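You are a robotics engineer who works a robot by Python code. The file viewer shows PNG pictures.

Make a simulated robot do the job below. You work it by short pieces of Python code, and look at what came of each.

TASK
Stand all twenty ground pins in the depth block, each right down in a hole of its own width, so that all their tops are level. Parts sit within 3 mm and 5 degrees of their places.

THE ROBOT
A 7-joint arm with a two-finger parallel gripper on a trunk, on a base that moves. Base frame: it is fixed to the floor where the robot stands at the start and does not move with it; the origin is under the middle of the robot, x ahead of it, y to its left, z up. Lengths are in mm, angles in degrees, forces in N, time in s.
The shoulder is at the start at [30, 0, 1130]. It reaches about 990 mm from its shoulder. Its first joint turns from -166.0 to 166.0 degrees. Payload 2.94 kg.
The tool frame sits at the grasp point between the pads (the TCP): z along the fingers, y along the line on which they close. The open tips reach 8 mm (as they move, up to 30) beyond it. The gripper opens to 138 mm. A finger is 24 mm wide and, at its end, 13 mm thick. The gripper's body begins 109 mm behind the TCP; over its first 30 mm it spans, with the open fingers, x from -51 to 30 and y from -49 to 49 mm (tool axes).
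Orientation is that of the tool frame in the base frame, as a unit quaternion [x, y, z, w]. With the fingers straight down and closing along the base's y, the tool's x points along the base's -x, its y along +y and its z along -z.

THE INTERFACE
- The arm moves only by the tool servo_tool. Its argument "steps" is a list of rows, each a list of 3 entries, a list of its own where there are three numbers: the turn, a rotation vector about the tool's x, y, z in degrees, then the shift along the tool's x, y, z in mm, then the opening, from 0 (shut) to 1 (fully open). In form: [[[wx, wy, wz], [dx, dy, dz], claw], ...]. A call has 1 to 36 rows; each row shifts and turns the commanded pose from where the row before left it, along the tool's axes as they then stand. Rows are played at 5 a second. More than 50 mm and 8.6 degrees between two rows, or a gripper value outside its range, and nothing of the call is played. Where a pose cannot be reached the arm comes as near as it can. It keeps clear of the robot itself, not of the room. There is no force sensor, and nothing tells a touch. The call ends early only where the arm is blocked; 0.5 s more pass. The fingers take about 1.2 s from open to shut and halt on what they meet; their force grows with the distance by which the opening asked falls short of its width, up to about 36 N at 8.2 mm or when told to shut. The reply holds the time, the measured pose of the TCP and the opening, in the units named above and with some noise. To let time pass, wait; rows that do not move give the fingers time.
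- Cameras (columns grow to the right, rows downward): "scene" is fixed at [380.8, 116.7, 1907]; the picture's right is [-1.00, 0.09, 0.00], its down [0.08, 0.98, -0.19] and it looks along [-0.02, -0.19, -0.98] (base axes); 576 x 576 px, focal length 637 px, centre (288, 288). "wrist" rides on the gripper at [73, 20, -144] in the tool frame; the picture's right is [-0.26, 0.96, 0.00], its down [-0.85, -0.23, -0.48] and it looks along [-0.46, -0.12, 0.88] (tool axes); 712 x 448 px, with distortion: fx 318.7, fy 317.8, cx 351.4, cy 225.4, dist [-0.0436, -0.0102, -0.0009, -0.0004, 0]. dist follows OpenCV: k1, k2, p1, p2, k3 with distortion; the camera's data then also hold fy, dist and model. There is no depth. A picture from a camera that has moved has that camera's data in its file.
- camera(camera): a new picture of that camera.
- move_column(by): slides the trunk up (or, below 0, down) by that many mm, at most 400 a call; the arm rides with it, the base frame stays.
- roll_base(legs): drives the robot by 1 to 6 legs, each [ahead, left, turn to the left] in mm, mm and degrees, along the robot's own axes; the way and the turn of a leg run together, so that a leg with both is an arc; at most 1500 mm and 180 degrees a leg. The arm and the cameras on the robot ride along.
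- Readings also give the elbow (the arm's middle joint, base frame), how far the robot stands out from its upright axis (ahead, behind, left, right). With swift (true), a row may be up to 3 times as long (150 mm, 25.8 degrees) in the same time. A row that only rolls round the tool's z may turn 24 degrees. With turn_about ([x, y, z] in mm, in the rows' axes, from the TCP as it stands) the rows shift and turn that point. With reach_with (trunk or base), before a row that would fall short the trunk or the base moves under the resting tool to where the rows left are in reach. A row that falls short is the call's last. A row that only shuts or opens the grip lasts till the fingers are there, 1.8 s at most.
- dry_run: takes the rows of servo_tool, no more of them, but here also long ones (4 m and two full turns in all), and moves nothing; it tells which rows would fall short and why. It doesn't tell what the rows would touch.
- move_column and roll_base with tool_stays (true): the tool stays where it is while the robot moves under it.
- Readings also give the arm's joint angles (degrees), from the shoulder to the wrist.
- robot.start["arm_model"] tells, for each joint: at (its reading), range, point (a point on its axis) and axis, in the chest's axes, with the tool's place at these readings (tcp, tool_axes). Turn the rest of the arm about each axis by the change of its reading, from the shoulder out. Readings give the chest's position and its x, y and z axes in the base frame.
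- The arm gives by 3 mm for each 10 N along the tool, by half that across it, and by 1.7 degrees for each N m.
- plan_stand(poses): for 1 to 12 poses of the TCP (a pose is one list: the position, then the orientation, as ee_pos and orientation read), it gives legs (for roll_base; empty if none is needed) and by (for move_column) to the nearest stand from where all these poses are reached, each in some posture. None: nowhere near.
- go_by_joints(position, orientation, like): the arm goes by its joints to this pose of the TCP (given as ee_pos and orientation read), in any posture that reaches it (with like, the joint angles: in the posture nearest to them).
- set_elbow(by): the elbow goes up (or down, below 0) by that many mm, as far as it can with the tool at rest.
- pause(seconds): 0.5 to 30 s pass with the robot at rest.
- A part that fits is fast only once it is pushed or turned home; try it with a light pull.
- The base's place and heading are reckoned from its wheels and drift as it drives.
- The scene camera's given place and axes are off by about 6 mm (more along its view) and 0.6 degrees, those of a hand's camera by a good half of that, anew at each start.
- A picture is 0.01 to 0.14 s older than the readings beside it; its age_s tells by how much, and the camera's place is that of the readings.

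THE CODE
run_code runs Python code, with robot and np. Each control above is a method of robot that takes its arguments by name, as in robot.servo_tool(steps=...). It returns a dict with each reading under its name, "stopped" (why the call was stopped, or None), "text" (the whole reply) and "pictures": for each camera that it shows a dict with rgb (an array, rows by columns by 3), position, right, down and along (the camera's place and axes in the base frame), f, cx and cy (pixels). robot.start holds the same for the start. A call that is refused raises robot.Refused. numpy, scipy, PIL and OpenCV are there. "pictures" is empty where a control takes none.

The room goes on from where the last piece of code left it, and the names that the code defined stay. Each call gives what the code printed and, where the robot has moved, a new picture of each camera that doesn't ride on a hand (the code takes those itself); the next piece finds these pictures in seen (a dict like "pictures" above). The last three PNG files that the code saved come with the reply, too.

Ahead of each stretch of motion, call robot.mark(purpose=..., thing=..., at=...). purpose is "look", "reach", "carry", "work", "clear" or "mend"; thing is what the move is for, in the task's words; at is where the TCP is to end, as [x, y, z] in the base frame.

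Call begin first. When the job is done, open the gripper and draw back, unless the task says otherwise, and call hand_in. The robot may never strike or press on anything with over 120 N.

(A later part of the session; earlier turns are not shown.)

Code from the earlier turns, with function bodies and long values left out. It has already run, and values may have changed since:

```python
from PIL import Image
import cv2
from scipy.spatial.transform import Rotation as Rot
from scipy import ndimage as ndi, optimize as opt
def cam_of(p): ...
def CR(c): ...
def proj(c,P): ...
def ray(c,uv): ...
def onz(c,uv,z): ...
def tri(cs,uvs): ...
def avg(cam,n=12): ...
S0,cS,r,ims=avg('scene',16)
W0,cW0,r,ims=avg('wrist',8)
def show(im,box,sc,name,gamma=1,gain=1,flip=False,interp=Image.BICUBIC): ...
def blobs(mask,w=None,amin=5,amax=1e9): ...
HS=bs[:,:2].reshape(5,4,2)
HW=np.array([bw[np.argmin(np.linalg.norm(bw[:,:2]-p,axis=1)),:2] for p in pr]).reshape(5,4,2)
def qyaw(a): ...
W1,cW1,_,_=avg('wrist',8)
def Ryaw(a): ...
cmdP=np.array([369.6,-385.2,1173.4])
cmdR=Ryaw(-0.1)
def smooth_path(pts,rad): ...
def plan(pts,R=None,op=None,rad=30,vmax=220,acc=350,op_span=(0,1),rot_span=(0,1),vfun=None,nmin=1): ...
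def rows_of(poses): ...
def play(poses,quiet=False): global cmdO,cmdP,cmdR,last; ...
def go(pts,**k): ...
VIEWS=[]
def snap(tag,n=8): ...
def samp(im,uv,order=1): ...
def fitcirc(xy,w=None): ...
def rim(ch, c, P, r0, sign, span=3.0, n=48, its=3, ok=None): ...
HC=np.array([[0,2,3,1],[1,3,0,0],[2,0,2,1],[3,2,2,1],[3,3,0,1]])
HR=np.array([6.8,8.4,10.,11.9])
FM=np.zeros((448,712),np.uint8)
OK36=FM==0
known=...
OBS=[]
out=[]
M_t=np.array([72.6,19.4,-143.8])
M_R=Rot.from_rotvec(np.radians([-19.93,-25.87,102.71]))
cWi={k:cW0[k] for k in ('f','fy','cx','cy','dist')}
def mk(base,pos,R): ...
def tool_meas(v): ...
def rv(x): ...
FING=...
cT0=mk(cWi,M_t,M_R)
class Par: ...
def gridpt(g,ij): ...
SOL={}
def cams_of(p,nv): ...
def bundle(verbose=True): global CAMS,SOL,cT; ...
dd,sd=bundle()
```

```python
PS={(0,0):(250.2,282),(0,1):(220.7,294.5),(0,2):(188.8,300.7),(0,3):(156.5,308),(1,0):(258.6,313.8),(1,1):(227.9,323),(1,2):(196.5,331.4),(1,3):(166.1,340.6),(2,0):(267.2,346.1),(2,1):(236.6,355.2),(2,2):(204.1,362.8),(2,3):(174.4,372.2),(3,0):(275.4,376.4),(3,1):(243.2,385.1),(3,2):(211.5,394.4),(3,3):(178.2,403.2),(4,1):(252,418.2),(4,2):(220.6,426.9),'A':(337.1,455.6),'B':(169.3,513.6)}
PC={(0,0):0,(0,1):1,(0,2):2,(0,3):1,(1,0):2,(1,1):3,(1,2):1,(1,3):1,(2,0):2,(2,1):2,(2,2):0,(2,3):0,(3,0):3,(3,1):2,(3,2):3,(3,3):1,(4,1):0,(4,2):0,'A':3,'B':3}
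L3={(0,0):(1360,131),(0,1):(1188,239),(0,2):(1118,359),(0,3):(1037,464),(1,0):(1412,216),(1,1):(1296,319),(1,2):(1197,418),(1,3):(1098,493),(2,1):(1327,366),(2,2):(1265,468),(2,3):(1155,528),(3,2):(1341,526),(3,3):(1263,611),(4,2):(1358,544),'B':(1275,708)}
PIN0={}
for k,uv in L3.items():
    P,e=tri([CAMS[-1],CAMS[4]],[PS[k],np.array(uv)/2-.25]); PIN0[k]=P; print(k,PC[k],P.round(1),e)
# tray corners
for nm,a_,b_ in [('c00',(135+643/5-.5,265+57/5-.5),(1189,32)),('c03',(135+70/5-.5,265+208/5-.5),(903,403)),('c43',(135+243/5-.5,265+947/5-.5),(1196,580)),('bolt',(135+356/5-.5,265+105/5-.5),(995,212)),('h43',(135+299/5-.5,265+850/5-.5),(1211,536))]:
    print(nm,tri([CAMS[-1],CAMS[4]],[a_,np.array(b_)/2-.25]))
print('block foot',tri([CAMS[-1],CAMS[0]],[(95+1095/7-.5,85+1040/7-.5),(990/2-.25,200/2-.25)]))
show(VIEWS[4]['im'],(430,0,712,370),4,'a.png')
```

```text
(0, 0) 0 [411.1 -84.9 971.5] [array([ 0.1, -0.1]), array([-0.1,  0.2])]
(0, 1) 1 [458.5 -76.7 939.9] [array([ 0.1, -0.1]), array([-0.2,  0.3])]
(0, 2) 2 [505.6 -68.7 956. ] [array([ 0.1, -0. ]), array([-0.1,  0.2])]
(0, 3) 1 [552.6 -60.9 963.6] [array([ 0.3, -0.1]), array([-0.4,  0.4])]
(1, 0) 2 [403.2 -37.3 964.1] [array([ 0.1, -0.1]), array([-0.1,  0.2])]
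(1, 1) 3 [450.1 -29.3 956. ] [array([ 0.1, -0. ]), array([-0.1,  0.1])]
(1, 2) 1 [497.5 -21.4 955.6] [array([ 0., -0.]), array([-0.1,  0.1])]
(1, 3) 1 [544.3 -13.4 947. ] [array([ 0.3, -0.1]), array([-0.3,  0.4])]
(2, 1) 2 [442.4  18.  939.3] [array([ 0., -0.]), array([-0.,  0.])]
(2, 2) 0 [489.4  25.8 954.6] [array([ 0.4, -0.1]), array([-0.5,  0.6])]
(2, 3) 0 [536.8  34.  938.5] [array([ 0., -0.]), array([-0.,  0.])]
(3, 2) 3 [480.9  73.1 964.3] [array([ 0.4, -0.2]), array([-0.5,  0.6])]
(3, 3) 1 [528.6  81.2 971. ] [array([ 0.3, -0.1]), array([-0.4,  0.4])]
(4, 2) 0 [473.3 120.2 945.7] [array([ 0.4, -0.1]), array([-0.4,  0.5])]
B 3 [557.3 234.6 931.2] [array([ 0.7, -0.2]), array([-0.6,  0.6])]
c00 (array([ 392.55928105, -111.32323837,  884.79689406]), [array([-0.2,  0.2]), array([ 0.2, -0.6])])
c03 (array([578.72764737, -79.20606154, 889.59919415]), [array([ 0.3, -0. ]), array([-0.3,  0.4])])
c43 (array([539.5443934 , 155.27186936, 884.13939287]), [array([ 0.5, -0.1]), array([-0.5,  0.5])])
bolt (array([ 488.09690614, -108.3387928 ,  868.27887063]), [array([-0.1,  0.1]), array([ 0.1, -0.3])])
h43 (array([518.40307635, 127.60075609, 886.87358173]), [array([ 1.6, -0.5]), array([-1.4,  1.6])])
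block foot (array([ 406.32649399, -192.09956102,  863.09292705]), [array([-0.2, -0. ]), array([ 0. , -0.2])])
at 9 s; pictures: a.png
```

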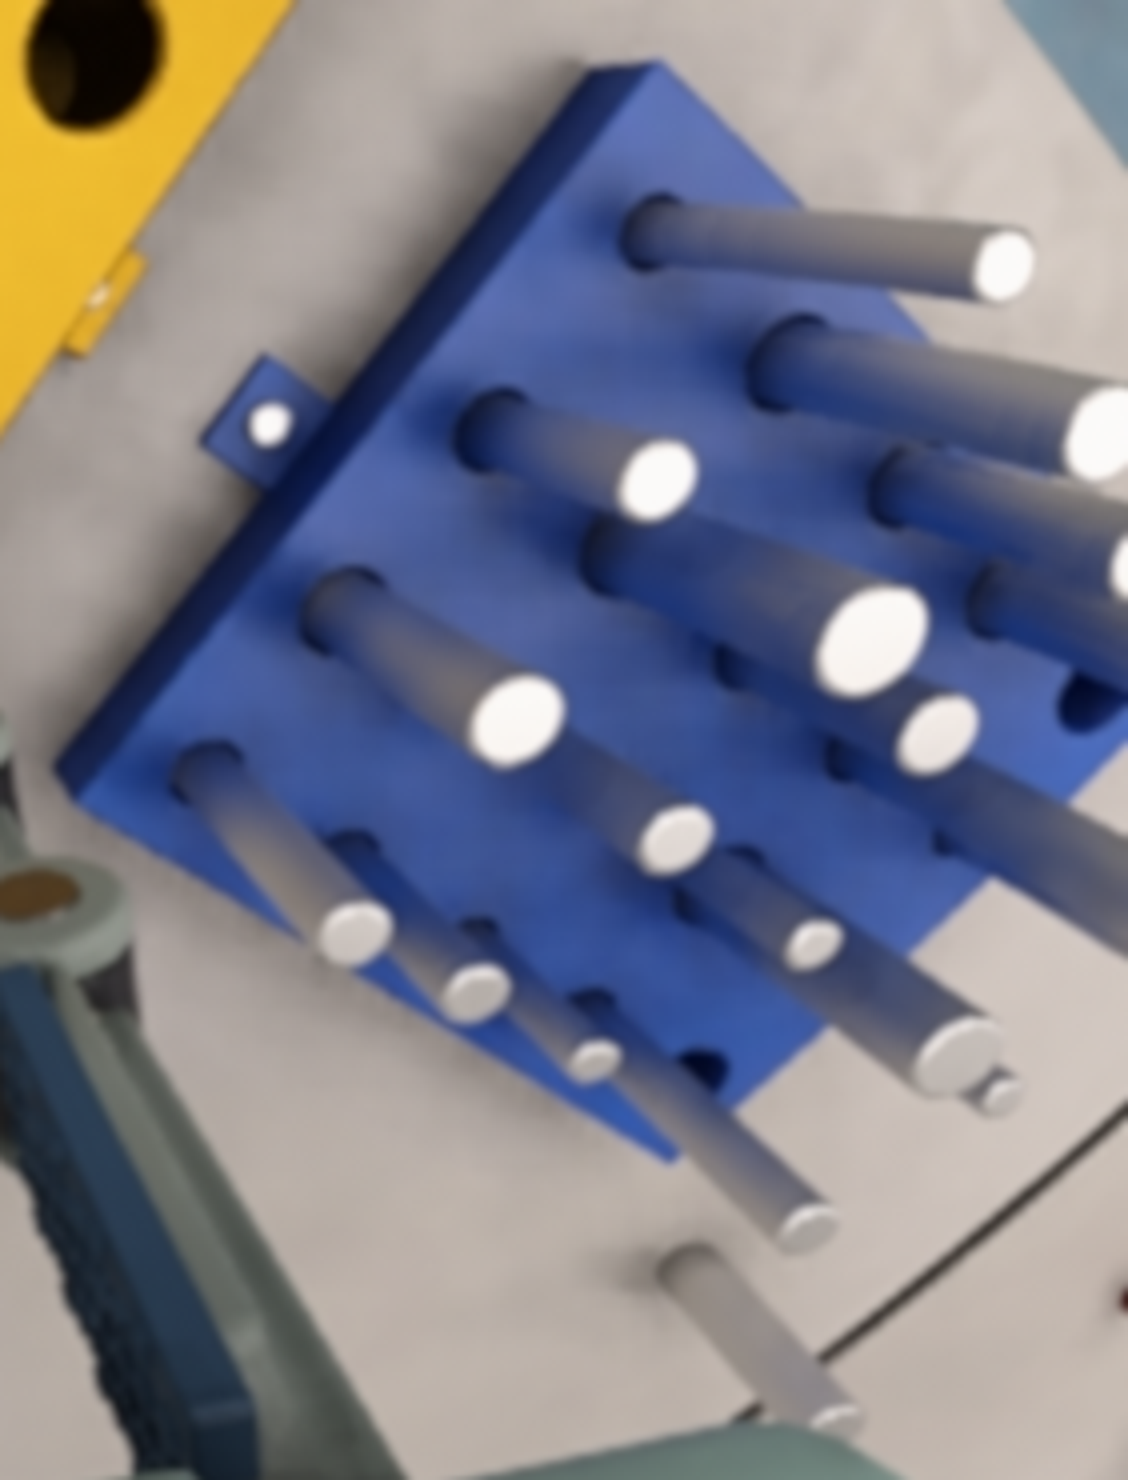

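```python
def hole_fit(im,c,ij,r,sig,gam=1.0,ds=np.arange(10,64,1.),ok=None,ss=4,ret=False):
    C=gridpt(SOL['B'],ij); th=np.linspace(0,2*np.pi,24)
    uv=proj(c,C+(r+2.5)*np.stack([np.cos(th),np.sin(th),0*th],1))
    x0,y0=np.floor(uv.min(0)-4).astype(int); x1,y1=np.ceil(uv.max(0)+5).astype(int)
    H,Wd=im.shape[:2]
    u0=proj(c,C)
    if not(3<u0[0]<Wd-3 and 0<u0[1]<H-3): return None
    xs=x0+(np.arange((x1-x0)*ss)+.5)/ss-.5; ys=y0+(np.arange((y1-y0)*ss)+.5)/ss-.5
    G=np.stack(np.meshgrid(xs,ys),-1); D=ray(c,G); Q=onz(c,G,C[2])[...,:2]-C[:2]; sl=D[...,:2]/-D[...,2:]
    def down(a): 
        a=a.reshape(y1-y0,ss,x1-x0,ss).mean((1,3)); return ndi.gaussian_filter(a,sig,mode='nearest')
    px=np.linalg.norm(Q[0,1]-Q[0,0])
    gx,gy=np.meshgrid(np.arange(x0,x1),np.arange(y0,y1))
    val=(gx>=0)&(gx<Wd)&(gy>=0)&(gy<H); gxx=np.clip(gx,0,Wd-1); gyy=np.clip(gy,0,H-1)
    if ok is not None: val&=ok[gyy,gxx]
    I=(im[gyy,gxx,0]+im[gyy,gxx,1])/2; I=255*(I/255)**gam
    Qp=onz(c,np.stack([gx,gy],-1).astype(float),C[2])[...,:2]-C[:2]; rp=np.linalg.norm(Qp,axis=-1)
    m=val&(rp<r+2)
    if m.sum()<0.6*(rp<r+2).sum(): return None
    pxx=px*ss
    wt=np.where(rp<r-1.3*pxx,1,0.15)[m]
    ins=np.clip((r-np.linalg.norm(Q,axis=-1))/px+.5,0,1); di=down(ins)
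    gyv,gxv=np.gradient(di); lap=ndi.laplace(di)
    base=[1-di,di,gxv,gyv,lap,di*(1-di),di*Qp[...,0]/r,di*Qp[...,1]/r]
    A0=np.stack([b[m] for b in base],1)*wt[:,None]; y=I[m]*wt
    e0=np.sum((A0@np.linalg.lstsq(A0,y,rcond=None)[0]-y)**2)
    es=[];am=[]
    for d in ds:
        b=down(ins*np.clip((r-np.linalg.norm(Q+sl*d,axis=-1))/px+.5,0,1))
        A=np.c_[A0,b[m]*wt]; x=np.linalg.lstsq(A,y,rcond=None)[0]
        es.append(np.sum((A@x-y)**2) if x[-1]>0 else e0); am.append(x[-1])
    k=int(np.argmin(es)); ang=np.degrees(np.arctan(np.linalg.norm(sl[len(ys)//2,len(xs)//2])))
    return ds[k],am[k],1-es[k]/e0,ang,np.sqrt(es[k]/m.sum())
HR=np.array([7.05,8.55,10.1,12.1])
for cl in range(4):
    for i in range(5):
        for j in range(4):
            if HC[i,j]!=cl: continue
            s_='c%d h%d%d '%(cl,i,j)
            for vi in [-1,1,2,3,4]:
                o=hole_fit(S0 if vi<0 else VIEWS[vi]['im'],CAMS[vi],(i,j),HR[cl],0.45 if vi<0 else 0.9,ok=None if vi<0 else OK36)
                s_+='| '+(' '*21 if o is None or o[2]<0.25 else 'd%2d a%3d q%.2f %2ddeg '%(o[0],min(o[1],999),o[2],o[3]))
            print(s_)
def rect(im,c,C,half=15,n=150):
    g=np.linspace(-half,half,n); X,Y=np.meshgrid(g,g)
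    return samp(im,proj(c,C+np.stack([X,-Y,0*X],-1)),3)
def hole_sheet(cl,views,name,levels=None):
    rows=[]
    for i in range(5):
        for j in range(4):
            if HC[i,j]!=cl: continue
            C=gridpt(SOL['B'],(i,j)); row=[]
            for vi in views:
                im=S0 if vi<0 else VIEWS[vi]['im']; c=CAMS[vi]
                a=rect(im,c,C,HR[cl]*1.3,200); a=(np.clip(a[...,:2].mean(2)/70,0,1)**.7*255).astype(np.uint8); a=np.ascontiguousarray(np.stack([a]*3,-1))
                u=proj(c,C)
                if not(0<u[0]<im.shape[1] and 0<u[1]<im.shape[0]): a[:]=200
                elif levels is not None:
                    for d in levels:
                        cp=c['position']; f=(cp[2]-C[2])/(cp[2]-C[2]+d); o=(cp-C)[:2]*(1-f); dr=o/np.linalg.norm(o)
                        e=o-dr*HR[cl]*f; sc=100/(HR[cl]*1.3); t=np.array([-dr[1],dr[0]])*0.7
                        cv2.line(a,(int(100+(e[0]+t[0])*sc),int(100-(e[1]+t[1])*sc)),(int(100+(e[0]-t[0])*sc),int(100-(e[1]-t[1])*sc)),(255,0,0),1)
                cv2.putText(a,'%d%d v%d'%(i,j,vi),(2,14),0,.5,(0,0,255),1); row.append(a)
            rows.append(np.hstack(row))
    Image.fromarray(np.vstack(rows)).save(name)
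hole_sheet(0,[-1,1,2,3,4],'a.png',[20,28,36,44,52]); hole_sheet(1,[-1,1,2,3,4],'b.png',[20,28,36,44,52]); hole_sheet(2,[-1,1,2,3,4],'c.png',[20,28,36,44,52])
```

```text
c0 h00 |                      |                      |                      |                      |                      
c0 h12 | d23 a 17 q0.33 26deg | d21 a 21 q0.44 24deg |                      | d30 a 35 q0.62  5deg |                      
c0 h13 |                      | d14 a 23 q0.40 31deg |                      |                      | d22 a 11 q0.30 22deg 
c0 h21 |                      |                      |                      |                      |                      
c0 h42 |                      | d10 a 22 q0.33 42deg |                      |                      |                      
c1 h03 |                      |                      |                      | d38 a 23 q0.55 18deg |                      
c1 h10 | d23 a 23 q0.84 26deg | d26 a 22 q0.44 15deg |                      |                      |                      
c1 h23 | d31 a 18 q0.33 24deg | d17 a 21 q0.33 35deg |                      | d45 a 19 q0.41 11deg | d32 a 23 q0.61 14deg 
c1 h33 |                      |                      |                      |                      | d47 a 12 q0.34  9deg 
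c1 h43 |                      |                      |                      |                      | d53 a 22 q0.54 13deg 
c2 h01 |                      |                      |                      |                      |                      
c2 h20 |                      |                      |                      |                      |                      
c2 h22 | d23 a 23 q0.81 24deg |                      | d25 a 37 q0.61 25deg | d52 a 19 q0.30  7deg |                      
c2 h31 | d31 a 32 q0.88 21deg |                      |                      | d34 a 26 q0.53 22deg |                      
c2 h32 | d40 a 25 q0.79 21deg |                      |                      | d40 a 18 q0.36 18deg |                      
c3 h02 | d23 a 24 q0.83 28deg | d27 a 20 q0.33 20deg | d63 a 20 q0.40  4deg |                      |                      
c3 h11 | d31 a 20 q0.83 26deg |                      | d44 a 37 q0.55 20deg |                      |                      
c3 h30 | d47 a 22 q0.69 21deg |                      |                      |                      |                      
c3 h40 | d40 a 36 q0.92 18deg |                      |                      |                      |                      
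c3 h41 | d55 a 24 q0.68 18deg |                      |                      |                      | d59 a 22 q0.40 16deg
at 9 s; pictures: a.png, b.png, c.png
```

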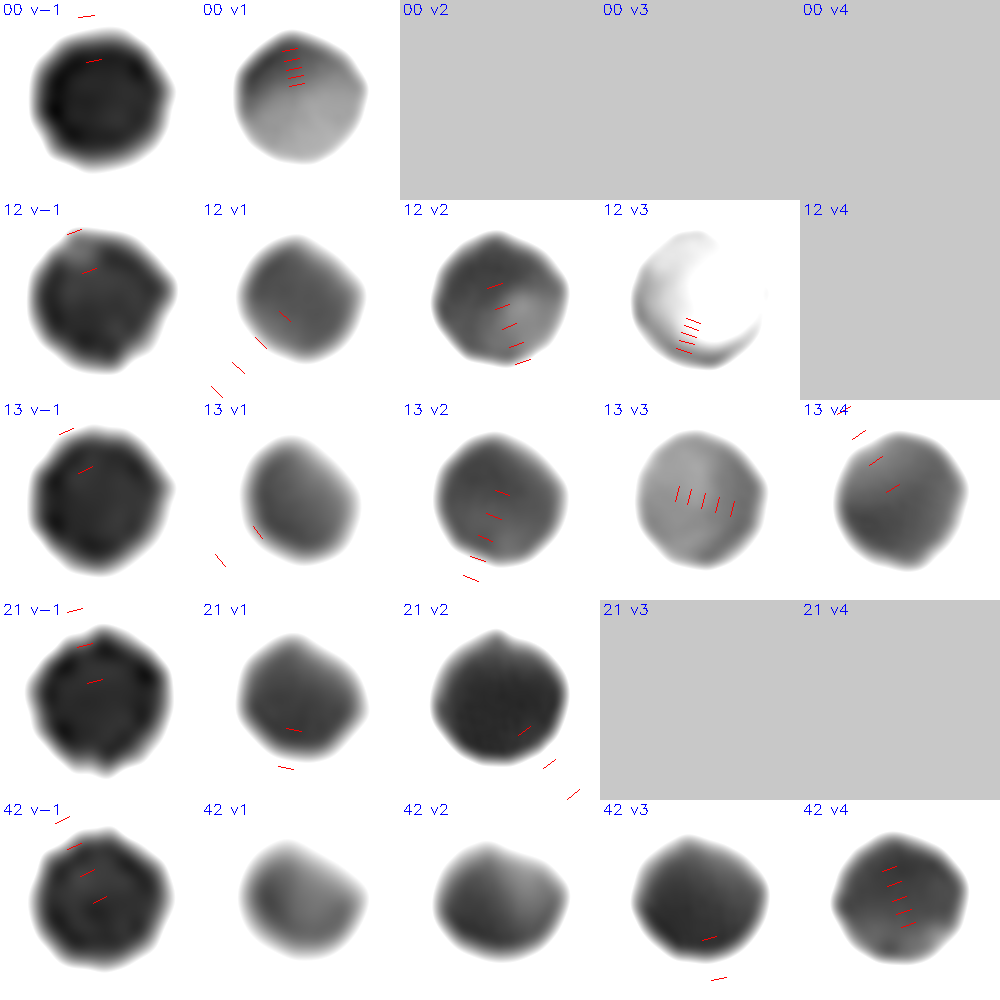

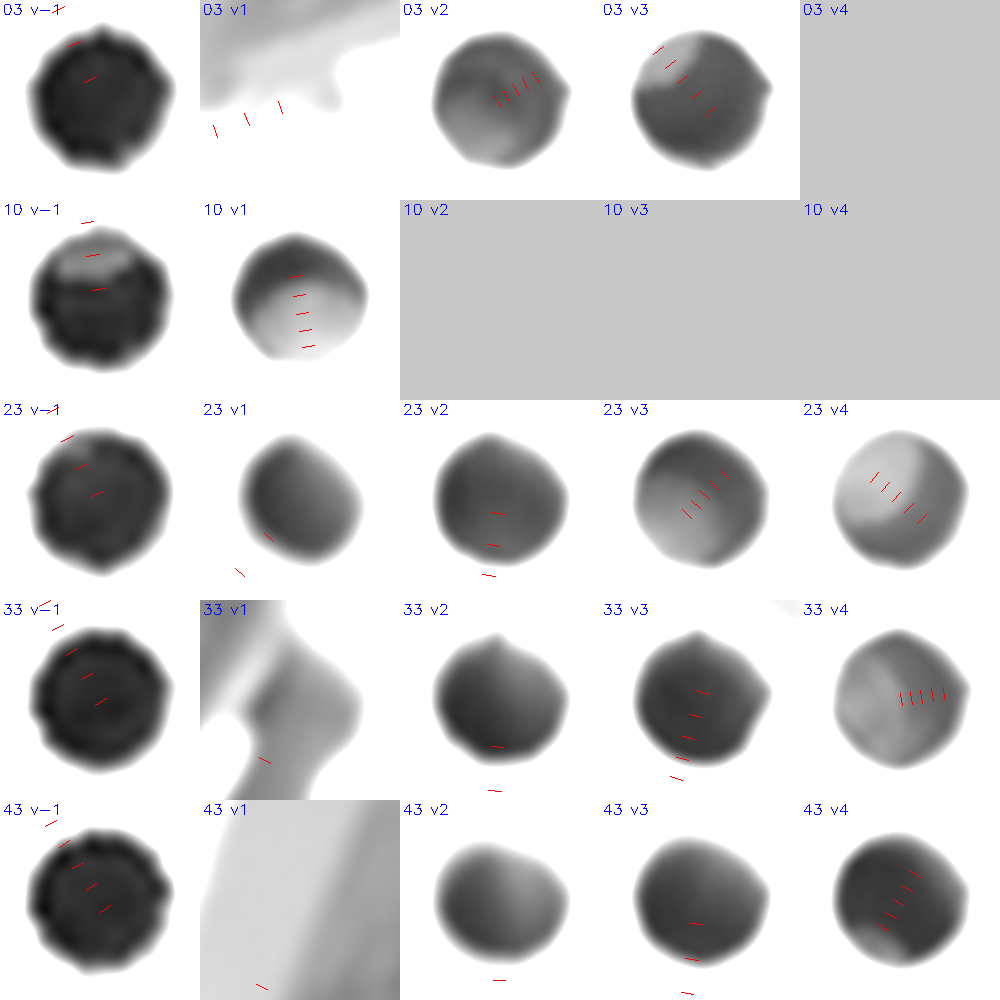

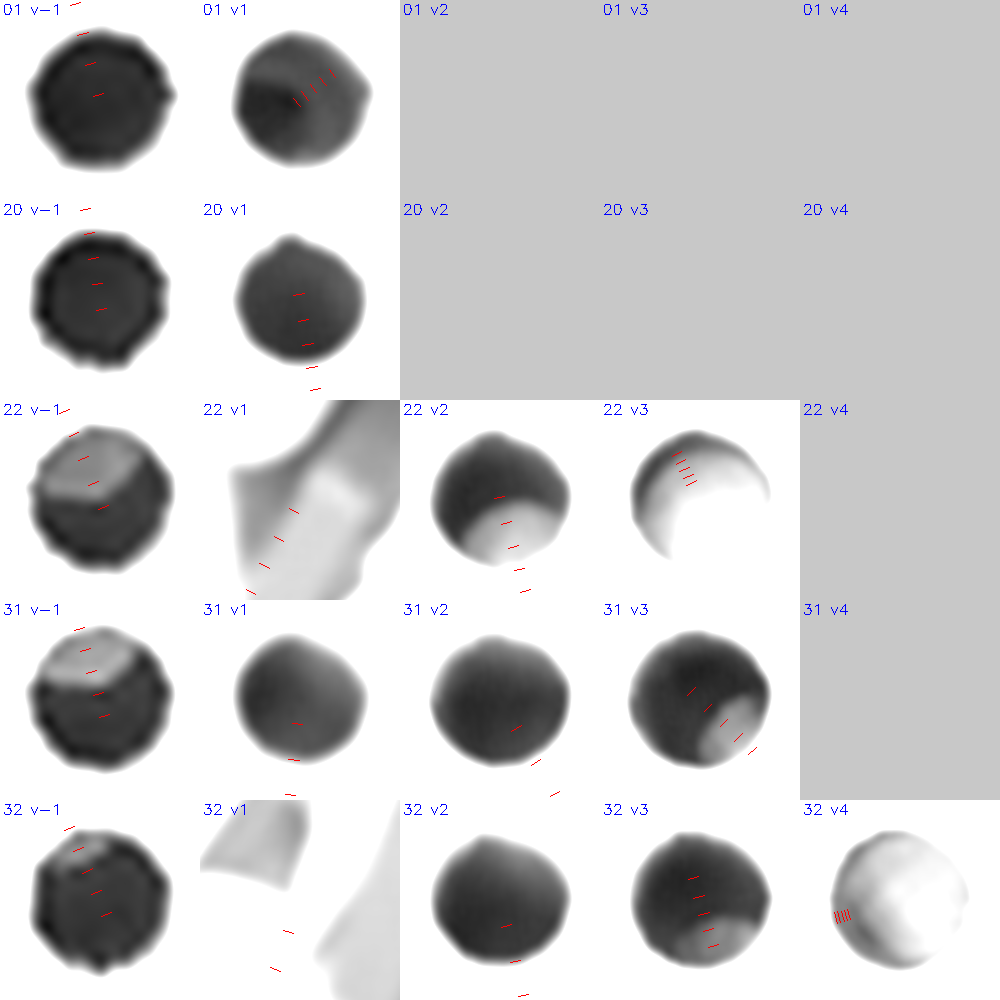

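```python
PR=np.array([6,7.5,9,11.]); HR=np.array([6.75,8.25,9.8,11.75])
SOL['T']=np.array([411,-85,886,9.65,48,48.])
def z_from_grid(k):
    g=gridpt(SOL['T'],k); zs=np.arange(920,990,.5); e=[np.linalg.norm(proj(CAMS[-1],[g[0],g[1],z])-PS[k]) for z in zs]; return np.r_[g[:2],zs[np.argmin(e)]]
for k in PS:
    if k not in PIN0 and isinstance(k,tuple): PIN0[k]=z_from_grid(k); print(k,PIN0[k])
# first picture, before the base moved
cW0c=mk(cWi,[0,0,0],Rot.identity()); Rc=Rot.from_matrix(CR(cW0).T)*M_R.inv(); t=cW0['position']-Rc.apply(M_t)
c0=mk(cWi,t+Rc.apply(cT['position']),Rc*Rot.from_matrix(CR(cT).T))
Xb=np.array([gridpt(SOL['B'],(i,j)) for i in range(5) for j in range(4)])
def adj(c,d): return mk(c,c['position']+d[:3],rv(d[3:])*Rot.from_matrix(CR(c).T))
s=opt.least_squares(lambda d:np.r_[(proj(adj(c0,d),Xb)-HW.reshape(-1,2)).ravel()/.2,d/[3,3,.5,.1,.1,.2]],np.zeros(6)); c0=adj(c0,s.x); print(s.x.round(2))
for k,(x,y) in {(3,0):(155,700),(2,0):(425,645),(1,0):(577,548),(3,1):(160,513),(4,1):(15,597),(4,2):(80,453),(2,1):(440,482),(3,2):(195,358)}.items():
    print(k,tri([CAMS[-1],c0],[PS[k],(712-x/5-.5,260-y/5-.5)]))
OBS=[o for o in OBS if o[1]=='h']
for k in PS:
    P0=PIN0[k] if k in PIN0 else onz(CAMS[-1],np.array(PS[k]),940)
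    s_=str(k)
    for vi in [-1,0,1,2,3,4]:
        im=S0 if vi<0 else VIEWS[vi]['im']
        if k in('A','B') and vi>=0: continue
        o=rim(im[...,:2].mean(2),CAMS[vi],P0,PR[PC[k]],-1,span=3,ok=OK36 if vi>0 else None)
        if o and o[2]<0.35 and o[3]>0.8 and abs(o[1]-PR[PC[k]])<0.8 and np.linalg.norm(o[0]-P0)<2:
            s_+=' v%d r%.2f/%.2f'%(vi,o[1],o[2])
            if isinstance(k,tuple): OBS.append((vi,'p',k,proj(CAMS[vi],o[0])))
            else: PS[k]=proj(CAMS[-1],o[0])
    print(s_)
for k,uv in {(4,0):(135+748/5-.5,265+725/5-.5),(4,3):(135+300/5-.5,265+850/5-.5)}.items(): OBS.append((-1,'t',k,np.array(uv)))
dd,sd=bundle()
show(S0,(315,435,360,480),14,'a.png',gamma=1.2,gain=1.5); show(S0,(150,487,195,532),14,'b.png',gamma=1.2,gain=1.5)
```

```text
(2, 0) [394.90760381   9.64161233 946.        ]
(3, 0) [386.86140572  56.9624185  968.        ]
(3, 1) [434.18221188  65.00861659 975.        ]
(4, 1) [426.13601379 112.32942276 970.        ]
[ 0.65  0.83  0.1  -0.02 -0.02  0.12]
(3, 0) (array([387.31064892,  57.23010488, 971.60732644]), [array([0., 0.]), array([-0.,  0.])])
(2, 0) (array([395.42517524,   9.87332339, 948.01457345]), [array([-0., -0.]), array([ 0. , -0.1])])
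(1, 0) (array([403.44786646, -37.39564264, 963.52055878]), [array([-0.1, -0. ]), array([ 0. , -0.1])])
(3, 1) (array([434.4838625 ,  64.98979677, 971.51484803]), [array([0., 0.]), array([-0.,  0.])])
(4, 1) (array([426.35561347, 112.63831106, 962.92556535]), [array([0.1, 0. ]), array([-0.1,  0.1])])
(4, 2) (array([473.55196126, 120.52252516, 945.60921819]), [array([0.3, 0.1]), array([-0.1,  0.3])])
(2, 1) (array([442.34148459,  18.07408774, 939.66715792]), [array([0., 0.]), array([-0.,  0.])])
(3, 2) (array([481.78349229,  73.1622124 , 962.59068097]), [array([-0., -0.]), array([ 0., -0.])])
(0, 0) v-1 r5.41/0.22 v0 r6.03/0.27 v1 r5.98/0.33 v4 r5.28/0.29
(0, 1) v-1 r6.87/0.17 v0 r7.61/0.25 v3 r7.27/0.24 v4 r7.15/0.16
(0, 2) v-1 r8.45/0.17 v0 r9.38/0.25 v2 r9.23/0.33 v3 r8.90/0.25 v4 r8.65/0.18
(0, 3) v-1 r6.87/0.18 v4 r7.03/0.23
(1, 0) v-1 r8.50/0.20 v0 r9.13/0.25
(1, 1) v-1 r10.38/0.20 v0 r11.36/0.23 v4 r10.76/0.23
(1, 2) v-1 r6.94/0.23 v3 r7.63/0.30 v4 r7.38/0.20
(1, 3) v-1 r7.00/0.14 v4 r7.54/0.24
(2, 0) v-1 r8.52/0.20
(2, 1) v-1 r8.51/0.20 v0 r9.32/0.22 v4 r8.87/0.26
(2, 2) v-1 r5.45/0.17 v0 r6.42/0.27
(2, 3) v-1 r5.41/0.18 v3 r6.40/0.35 v4 r6.15/0.24
(3, 0) v-1 r10.48/0.19
(3, 1) v-1 r8.42/0.16
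(3, 2) v-1 r10.40/0.14
(3, 3) v-1 r6.91/0.22
(4, 1) v-1 r5.31/0.24
(4, 2) v-1 r5.49/0.13
A
B
S [  2.21  -2.02 -11.04  -0.21   0.51  -0.77] [1.75 1.8  2.21 0.1  0.09 0.11]
M [-1.75 -1.22  1.95 -0.09 -0.85  0.07] [0.47 0.32 1.25 0.06 0.06 0.11]
B [ 465.12 -400.13  924.13    9.64   47.93   47.98] [0.52 0.39 1.37 0.11 0.09 0.09]
fz [29.    7.71 11.7   0.76] [1.36 0.97 0.18 0.35]
T [411.43 -84.58 884.06   9.61  47.9   47.86] [0.6  0.67 3.93 0.15 0.16 0.14]
v0 [ 0.18 -0.07  0.4   0.   -0.01  0.01] [0.43 0.42 0.4  0.06 0.07 0.05]
v1 [ 0.06  0.1  -0.48  0.    0.02  0.03] [0.3  0.31 0.3  0.07 0.07 0.05]
v2 [ 0.1  -0.43 -0.65  0.08 -0.01 -0.03] [0.31 0.3  0.32 0.07 0.07 0.05]
v3 [-0.57  0.5   0.44 -0.01 -0.06  0.05] [0.29 0.29 0.3  0.06 0.07 0.05]
v4 [ 0.16 -0.07  0.23 -0.06  0.05 -0.05] [0.35 0.34 0.3  0.06 0.08 0.05]
('p', (0, 0)) [411.46 -84.6  971.95] [0.53 0.62 1.35]
('p', (0, 1)) [458.65 -76.73 940.  ] [0.52 0.64 1.37]
('p', (0, 2)) [505.89 -68.57 955.85] [0.52 0.65 1.36]
('p', (0, 3)) [552.79 -60.56 963.88] [0.55 0.69 1.39]
('p', (1, 0)) [403.44 -37.41 963.97] [0.6  0.73 1.39]
('p', (1, 1)) [450.65 -29.44 956.09] [0.58 0.71 1.37]
('p', (1, 2)) [497.98 -21.43 955.94] [0.58 0.74 1.37]
('p', (1, 3)) [545.18 -13.4  947.7 ] [0.6  0.77 1.4 ]
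('p', (2, 0)) [395.47   9.81 947.92] [0.71 0.99 6.39]
('p', (2, 1)) [442.6   17.86 939.89] [0.65 0.8  1.38]
('p', (2, 2)) [489.9   25.94 955.93] [0.66 0.82 1.4 ]
('p', (2, 3)) [537.22  33.85 939.64] [0.66 0.85 1.39]
('p', (3, 0)) [387.47  57.   970.04] [ 0.77  1.06 11.24]
('p', (3, 1)) [434.74  65.05 969.8 ] [0.86 0.98 9.05]
('p', (3, 2)) [481.96  73.1  962.79] [0.93 0.94 6.37]
('p', (3, 3)) [529.17  81.11 971.49] [0.99 0.94 4.9 ]
('p', (4, 1)) [426.71 112.32 962.26] [ 1.01  0.98 15.13]
('p', (4, 2)) [473.92 120.28 946.7 ] [1.03 0.99 7.74]
{0: 0.06, 1: 0.15, 2: 0.12, 3: 0.15, 4: 0.08, -1: 0.05, 'f': 0.38}
at 9 s; pictures: a.png, b.png
```

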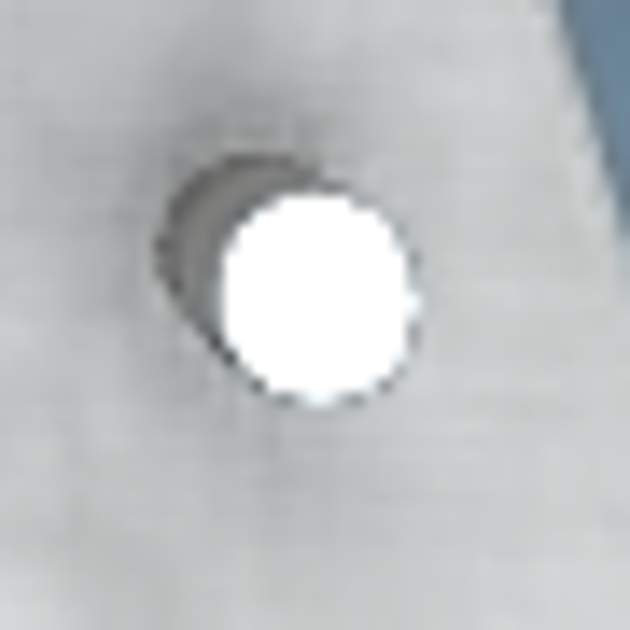

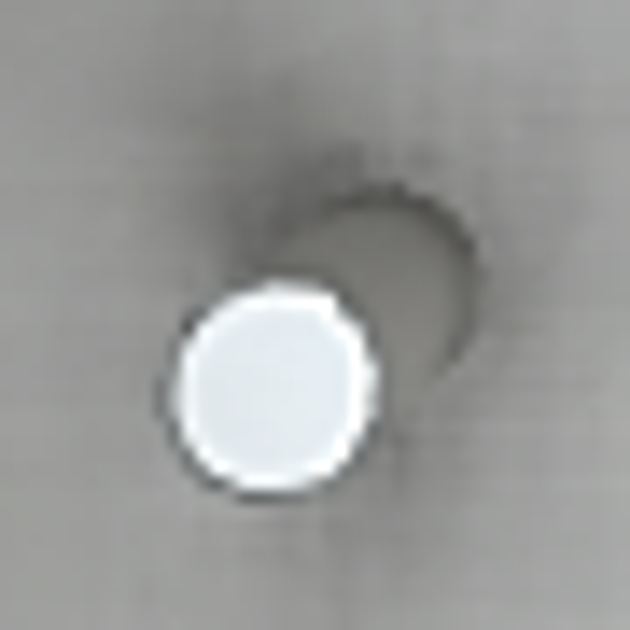

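```python
def tool_of(c):
    R=Rot.from_matrix(CR(c).T)*Rot.from_matrix(CR(cT).T).inv(); return c['position']-R.apply(cT['position']),R
for vi,v in enumerate(VIEWS):
    t,R=tool_of(CAMS[vi]); print(vi,(t-v['cmdP']).round(2),np.degrees((R*v['cmdR'].inv()).as_rotvec()).round(2))
print('B',tri([CAMS[-1],CAMS[2],CAMS[3]],[(169,514.2),(1401/2-.25,788/2-.25),(1357/2-.25,766/2-.25)]))
print('Bfoot',tri([CAMS[-1],CAMS[3],CAMS[4]],[(176.3,507.2),(1284/2-.25,687/2-.25),(1203/2-.25,633/2-.25)]))
LV={(2,3):0,(4,2):1,(2,2):2,(4,1):3,(0,0):4,(0,1):0,(1,3):1,(1,2):2,(0,3):3,(3,3):4,(2,1):0,(2,0):1,(0,2):2,(1,0):3,(3,1):4,(1,1):2,(3,2):3,(3,0):4}
def pin_top(k): return np.r_[gridpt(SOL['T'],k)[:2],939.9+8*LV[k]]
YAW=54.6; RW=Ryaw(YAW)
k=(0,2); T=pin_top(k)
robot.mark(purpose='reach',thing='ground pin, 18 mm wide, middle length',at=list(T+[0,0,2]))
go([[T[0],T[1],1031],T+[0,0,40]],R=RW,rad=[(90,25)])
v=snap('hover02'); im=v['im'].copy()
cc=mk(cWi,cmdP+cmdR.apply(cT['position']),cmdR*Rot.from_matrix(CR(cT).T))
def draw(im,c,circs,box=(0,0,712,448),sc=2,name='a.png',gamma=0.8,lines=()):
    x0,y0,x1,y1=box
    a=(np.clip(im[y0:y1,x0:x1]/255,0,1)**gamma*255).astype(np.uint8); a=cv2.resize(a,None,fx=sc,fy=sc,interpolation=cv2.INTER_CUBIC)
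    for C,r,col in circs:
        th=np.linspace(0,2*np.pi,25)[:-1]; uv=(proj(c,C+r*np.stack([np.cos(th),np.sin(th),0*th],1))-[x0,y0]+.5)*sc-.5
        for p in uv: cv2.circle(a,tuple(np.round(p).astype(int).tolist()),1,col,-1)
    for pts,col in lines:
        for p in (np.asarray(pts)-[x0,y0]+.5)*sc-.5: cv2.circle(a,tuple(np.round(p).astype(int).tolist()),1,col,-1)
    Image.fromarray(a).save(name)
draw(im,cc,[(pin_top(q),PR[PC[q]],(255,0,0)) for q in LV],box=(150,0,712,400),sc=3)
```

```text
0 [ 0.59 -0.33  0.2 ] [-0.04 -0.07  0.19]
1 [-0.14  0.48 -0.6 ] [0.14 0.24 0.14]
2 [0.11 0.9  0.51] [0.16 0.18 0.01]
3 [-1.08  0.98  0.87] [-0.06  0.05  0.04]
4 [-0.7  -0.1   0.79] [-0.29  0.    0.05]
B (array([558.03461324, 235.18219367, 932.4964615 ]), [array([ 0.6, -0.1]), array([ 0.3, -0.2]), array([-0.8,  0.7])])
Bfoot (array([559.13746959, 234.71565535, 862.60674844]), [array([ 0.4, -0.1]), array([-0.7,  0.1]), array([0.4, 0.3])])
t 10.6 rows 8 cmd [505.9 -68.6 995.9] err [-1.9  2.5 -0.1] [-0.26 -0.    0.58] open 36.3 stop None chestz 1130.3
at 11 s; pictures: scene, a.png
```

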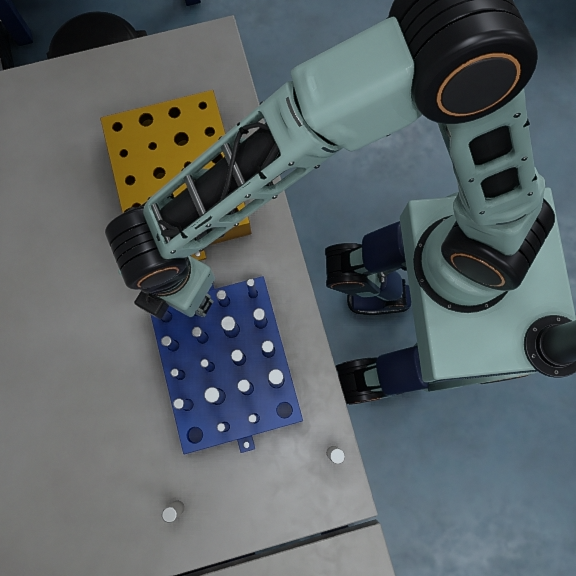

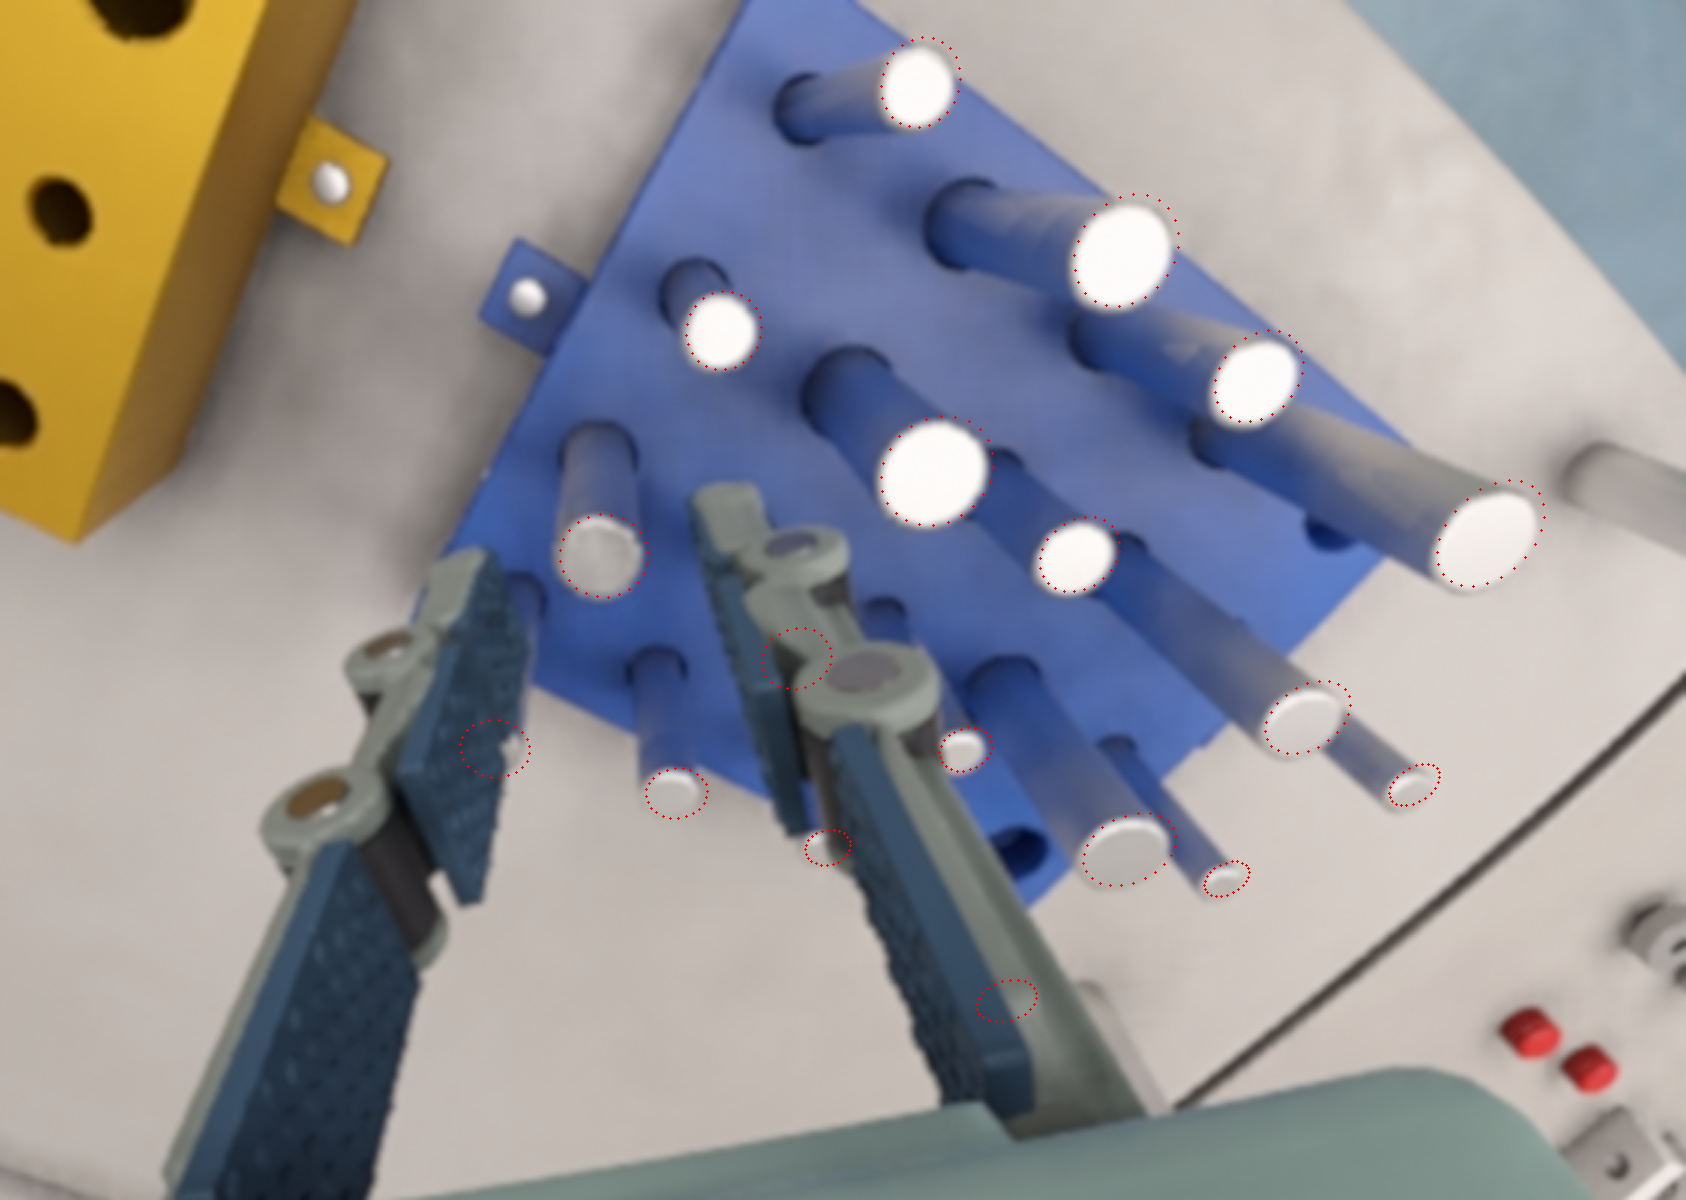

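```python
def cam_meas(v):
    if 'tm' not in v: v['tm']=tool_meas(v)
    t,R=v['tm']; return mk(cWi,t+R.apply(cT['position']),R*Rot.from_matrix(CR(cT).T))
GONE=set()
def add_pins(vi,ok=OK36,skip=()):
    v=VIEWS[vi]; c=cam_meas(v); n=[]
    for q in LV:
        if q in GONE or q in skip: continue
        o=rim(v['im'][...,:2].mean(2),c,pin_top(q),PR[PC[q]]-.3,-1,span=2.5,ok=ok)
        if o and o[2]<0.22 and o[3]>0.85 and abs(o[1]-PR[PC[q]]+.3)<0.6 and np.linalg.norm(o[0]-pin_top(q))<2.5:
            OBS.append((vi,'p',q,proj(c,o[0]))); n.append('%s r%.2f'%(q,o[1]))
    return n
print(add_pins(5))
dd,sd=bundle(False)
for q in('M','B','T','fz','v5'): print(q,SOL[q].round(2),sd[q].round(2))
print(dd[5].round(2).tolist())
t,R=tool_of(CAMS[5]); print((t-cmdP).round(2),np.degrees((R*cmdR.inv()).as_rotvec()).round(2))
T=pin_top(k); print(T,SOL[('p',k)])
OFF=np.array([-0.3,0.5,0.4])
robot.mark(purpose='reach',thing='ground pin, 18 mm wide, middle length',at=list(T+[0,0,2]))
go([T+[0,0,2]-OFF],vmax=120)
v=snap('pre02'); 
draw(v['im'],cam_meas(v),[(pin_top(q),PR[PC[q]],(255,0,0)) for q in LV],box=(220,80,520,350),sc=5)
```

```text
['(0, 0) r5.31', '(0, 1) r6.95', '(2, 1) r8.60', '(2, 0) r8.53', '(1, 0) r8.45', '(1, 1) r10.53']
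M [-1.78 -1.3   2.04 -0.09 -0.85  0.03] [0.45 0.3  1.23 0.06 0.06 0.09]
B [ 465.16 -400.17  923.86    9.68   47.96   48.02] [0.5  0.38 1.33 0.08 0.07 0.07]
T [411.22 -84.4  883.86   9.65  47.91  47.89] [0.53 0.55 3.91 0.13 0.15 0.13]
fz [28.92  7.71 11.7   0.72] [1.35 0.97 0.18 0.34]
v5 [ 0.26 -0.13  0.01 -0.01 -0.02  0.01] [0.38 0.37 0.36 0.09 0.1  0.07]
[[0.02, -0.0], [0.02, 0.07], [-0.05, 0.01], [0.01, -0.03], [0.02, -0.06], [-0.06, 0.02]]
[-1.25  0.83  0.84] [-0.27 -0.17  0.46]
[505.69648413 -68.34736391 955.9       ] [505.70747562 -68.34723088 955.60217384]
t 11.6 rows 4 cmd [506.  -68.8 957.5] err [-1.9  0.3 -0.2] [-0.15  0.05  0.58] open 36.3 stop None chestz 1130.3
at 12 s; pictures: scene, a.png
```

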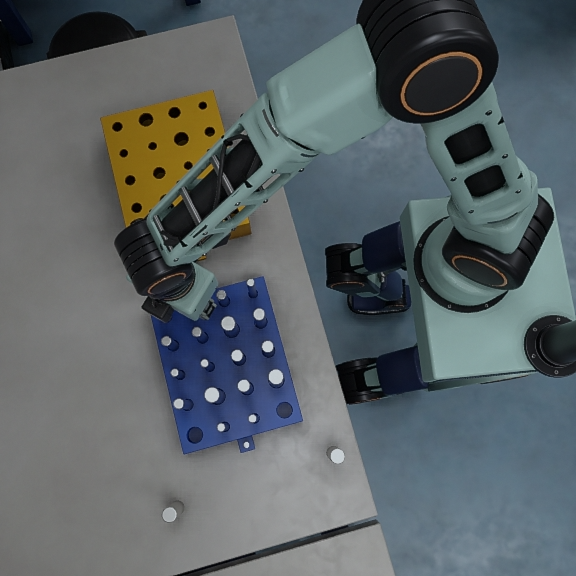

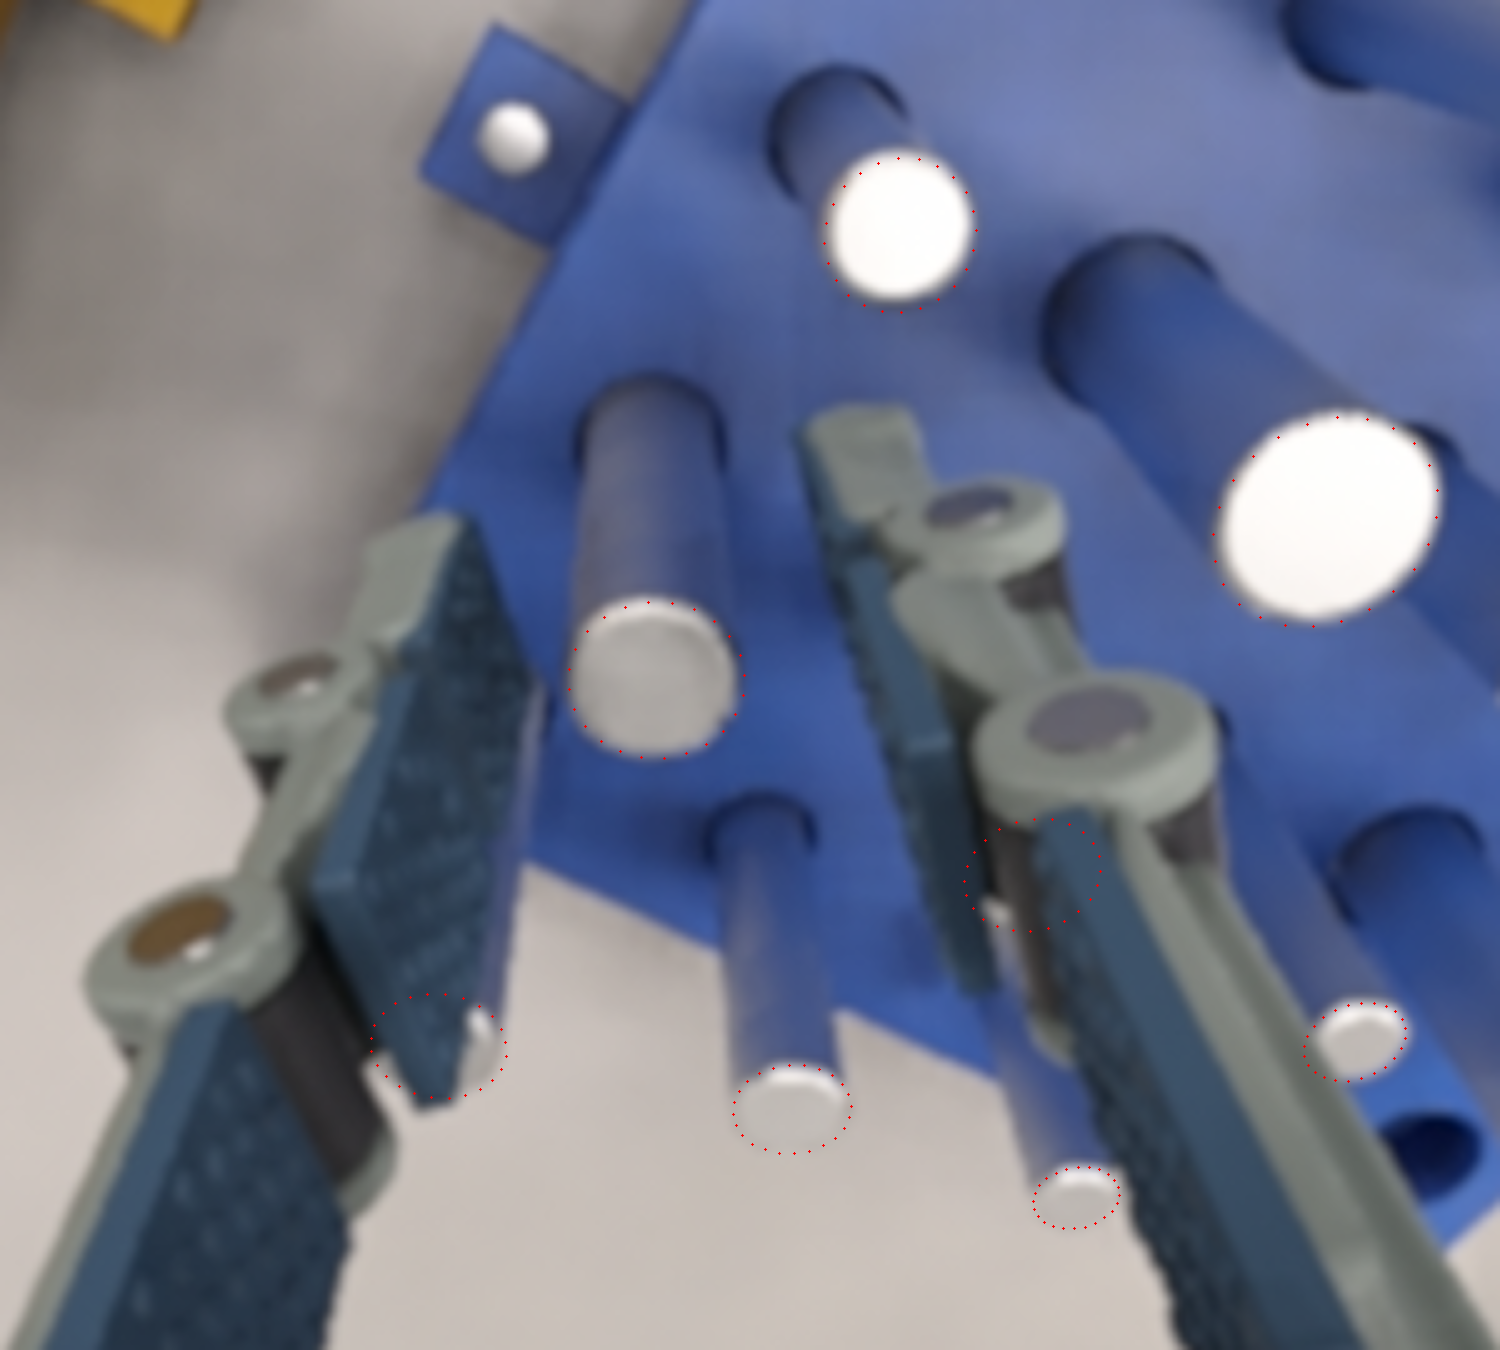

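```python
print(add_pins(6))
def localize(vi,prior=True):
    v=VIEWS[vi]; cam_meas(v); t0,R0=v['tm']; os_=[o for o in OBS if o[0]==vi]
    X=np.array([gridpt(SOL['B'],o[2]) if o[1]=='h' else pin_top(o[2]) for o in os_]).reshape(-1,3); uv=np.array([o[3] for o in os_]).reshape(-1,2)
    mR=Rot.from_matrix(CR(cT).T)
    def cam(d): R=rv(d[3:])*R0; return mk(cWi,t0+d[:3]+R.apply(cT['position']),R*mR)
    s=opt.least_squares(lambda d:np.r_[(proj(cam(d),X)-uv).ravel()/.15,d/[.5,.5,.5,.1,.1,.1]],np.zeros(6),loss='soft_l1',f_scale=2)
    c=cam(s.x); v['cl']=c; v['rms']=np.sqrt(np.mean((proj(c,X)-uv)**2)) if len(X) else 0
    return c
c=localize(6); t,R=tool_of(c); print((t-cmdP).round(2),np.degrees((R*cmdR.inv()).as_rotvec()).round(2),VIEWS[6]['rms'])
print('pin in tool',R.inv().apply(pin_top(k)-t).round(2))
o=rim(VIEWS[6]['im'][...,:2].mean(2),c,pin_top(k),8.8,-1,span=2); print(o,R.inv().apply(o[0]-t).round(2))
r=play([(cmdP,cmdR,0.)])
v=snap('grip02'); 
draw(v['im'],c,[(pin_top(k),9,(255,0,0))],box=(260,100,460,300),sc=6)
```

```text
['(0, 0) r5.33', '(0, 1) r6.92', '(2, 1) r8.66', '(1, 0) r8.39', '(1, 1) r10.55']
[-1.35  0.13  0.75] [-0.25 -0.13  0.42] 0.19345577757758975
pin in tool [-0.91 -0.64  2.35]
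(array([506.30950695, -68.39854164, 955.9       ]), np.float64(8.854928238331052), np.float64(0.32112728331885665), np.float64(1.0)) [-1.22 -1.17  2.36]
t 12.4 rows 1 cmd [506.  -68.8 957.5] err [-1.9  0.2 -0.1] [-0.15  0.05  0.02] open 17.8 stop None chestz 1130.2
at 12 s; pictures: scene, a.png
```

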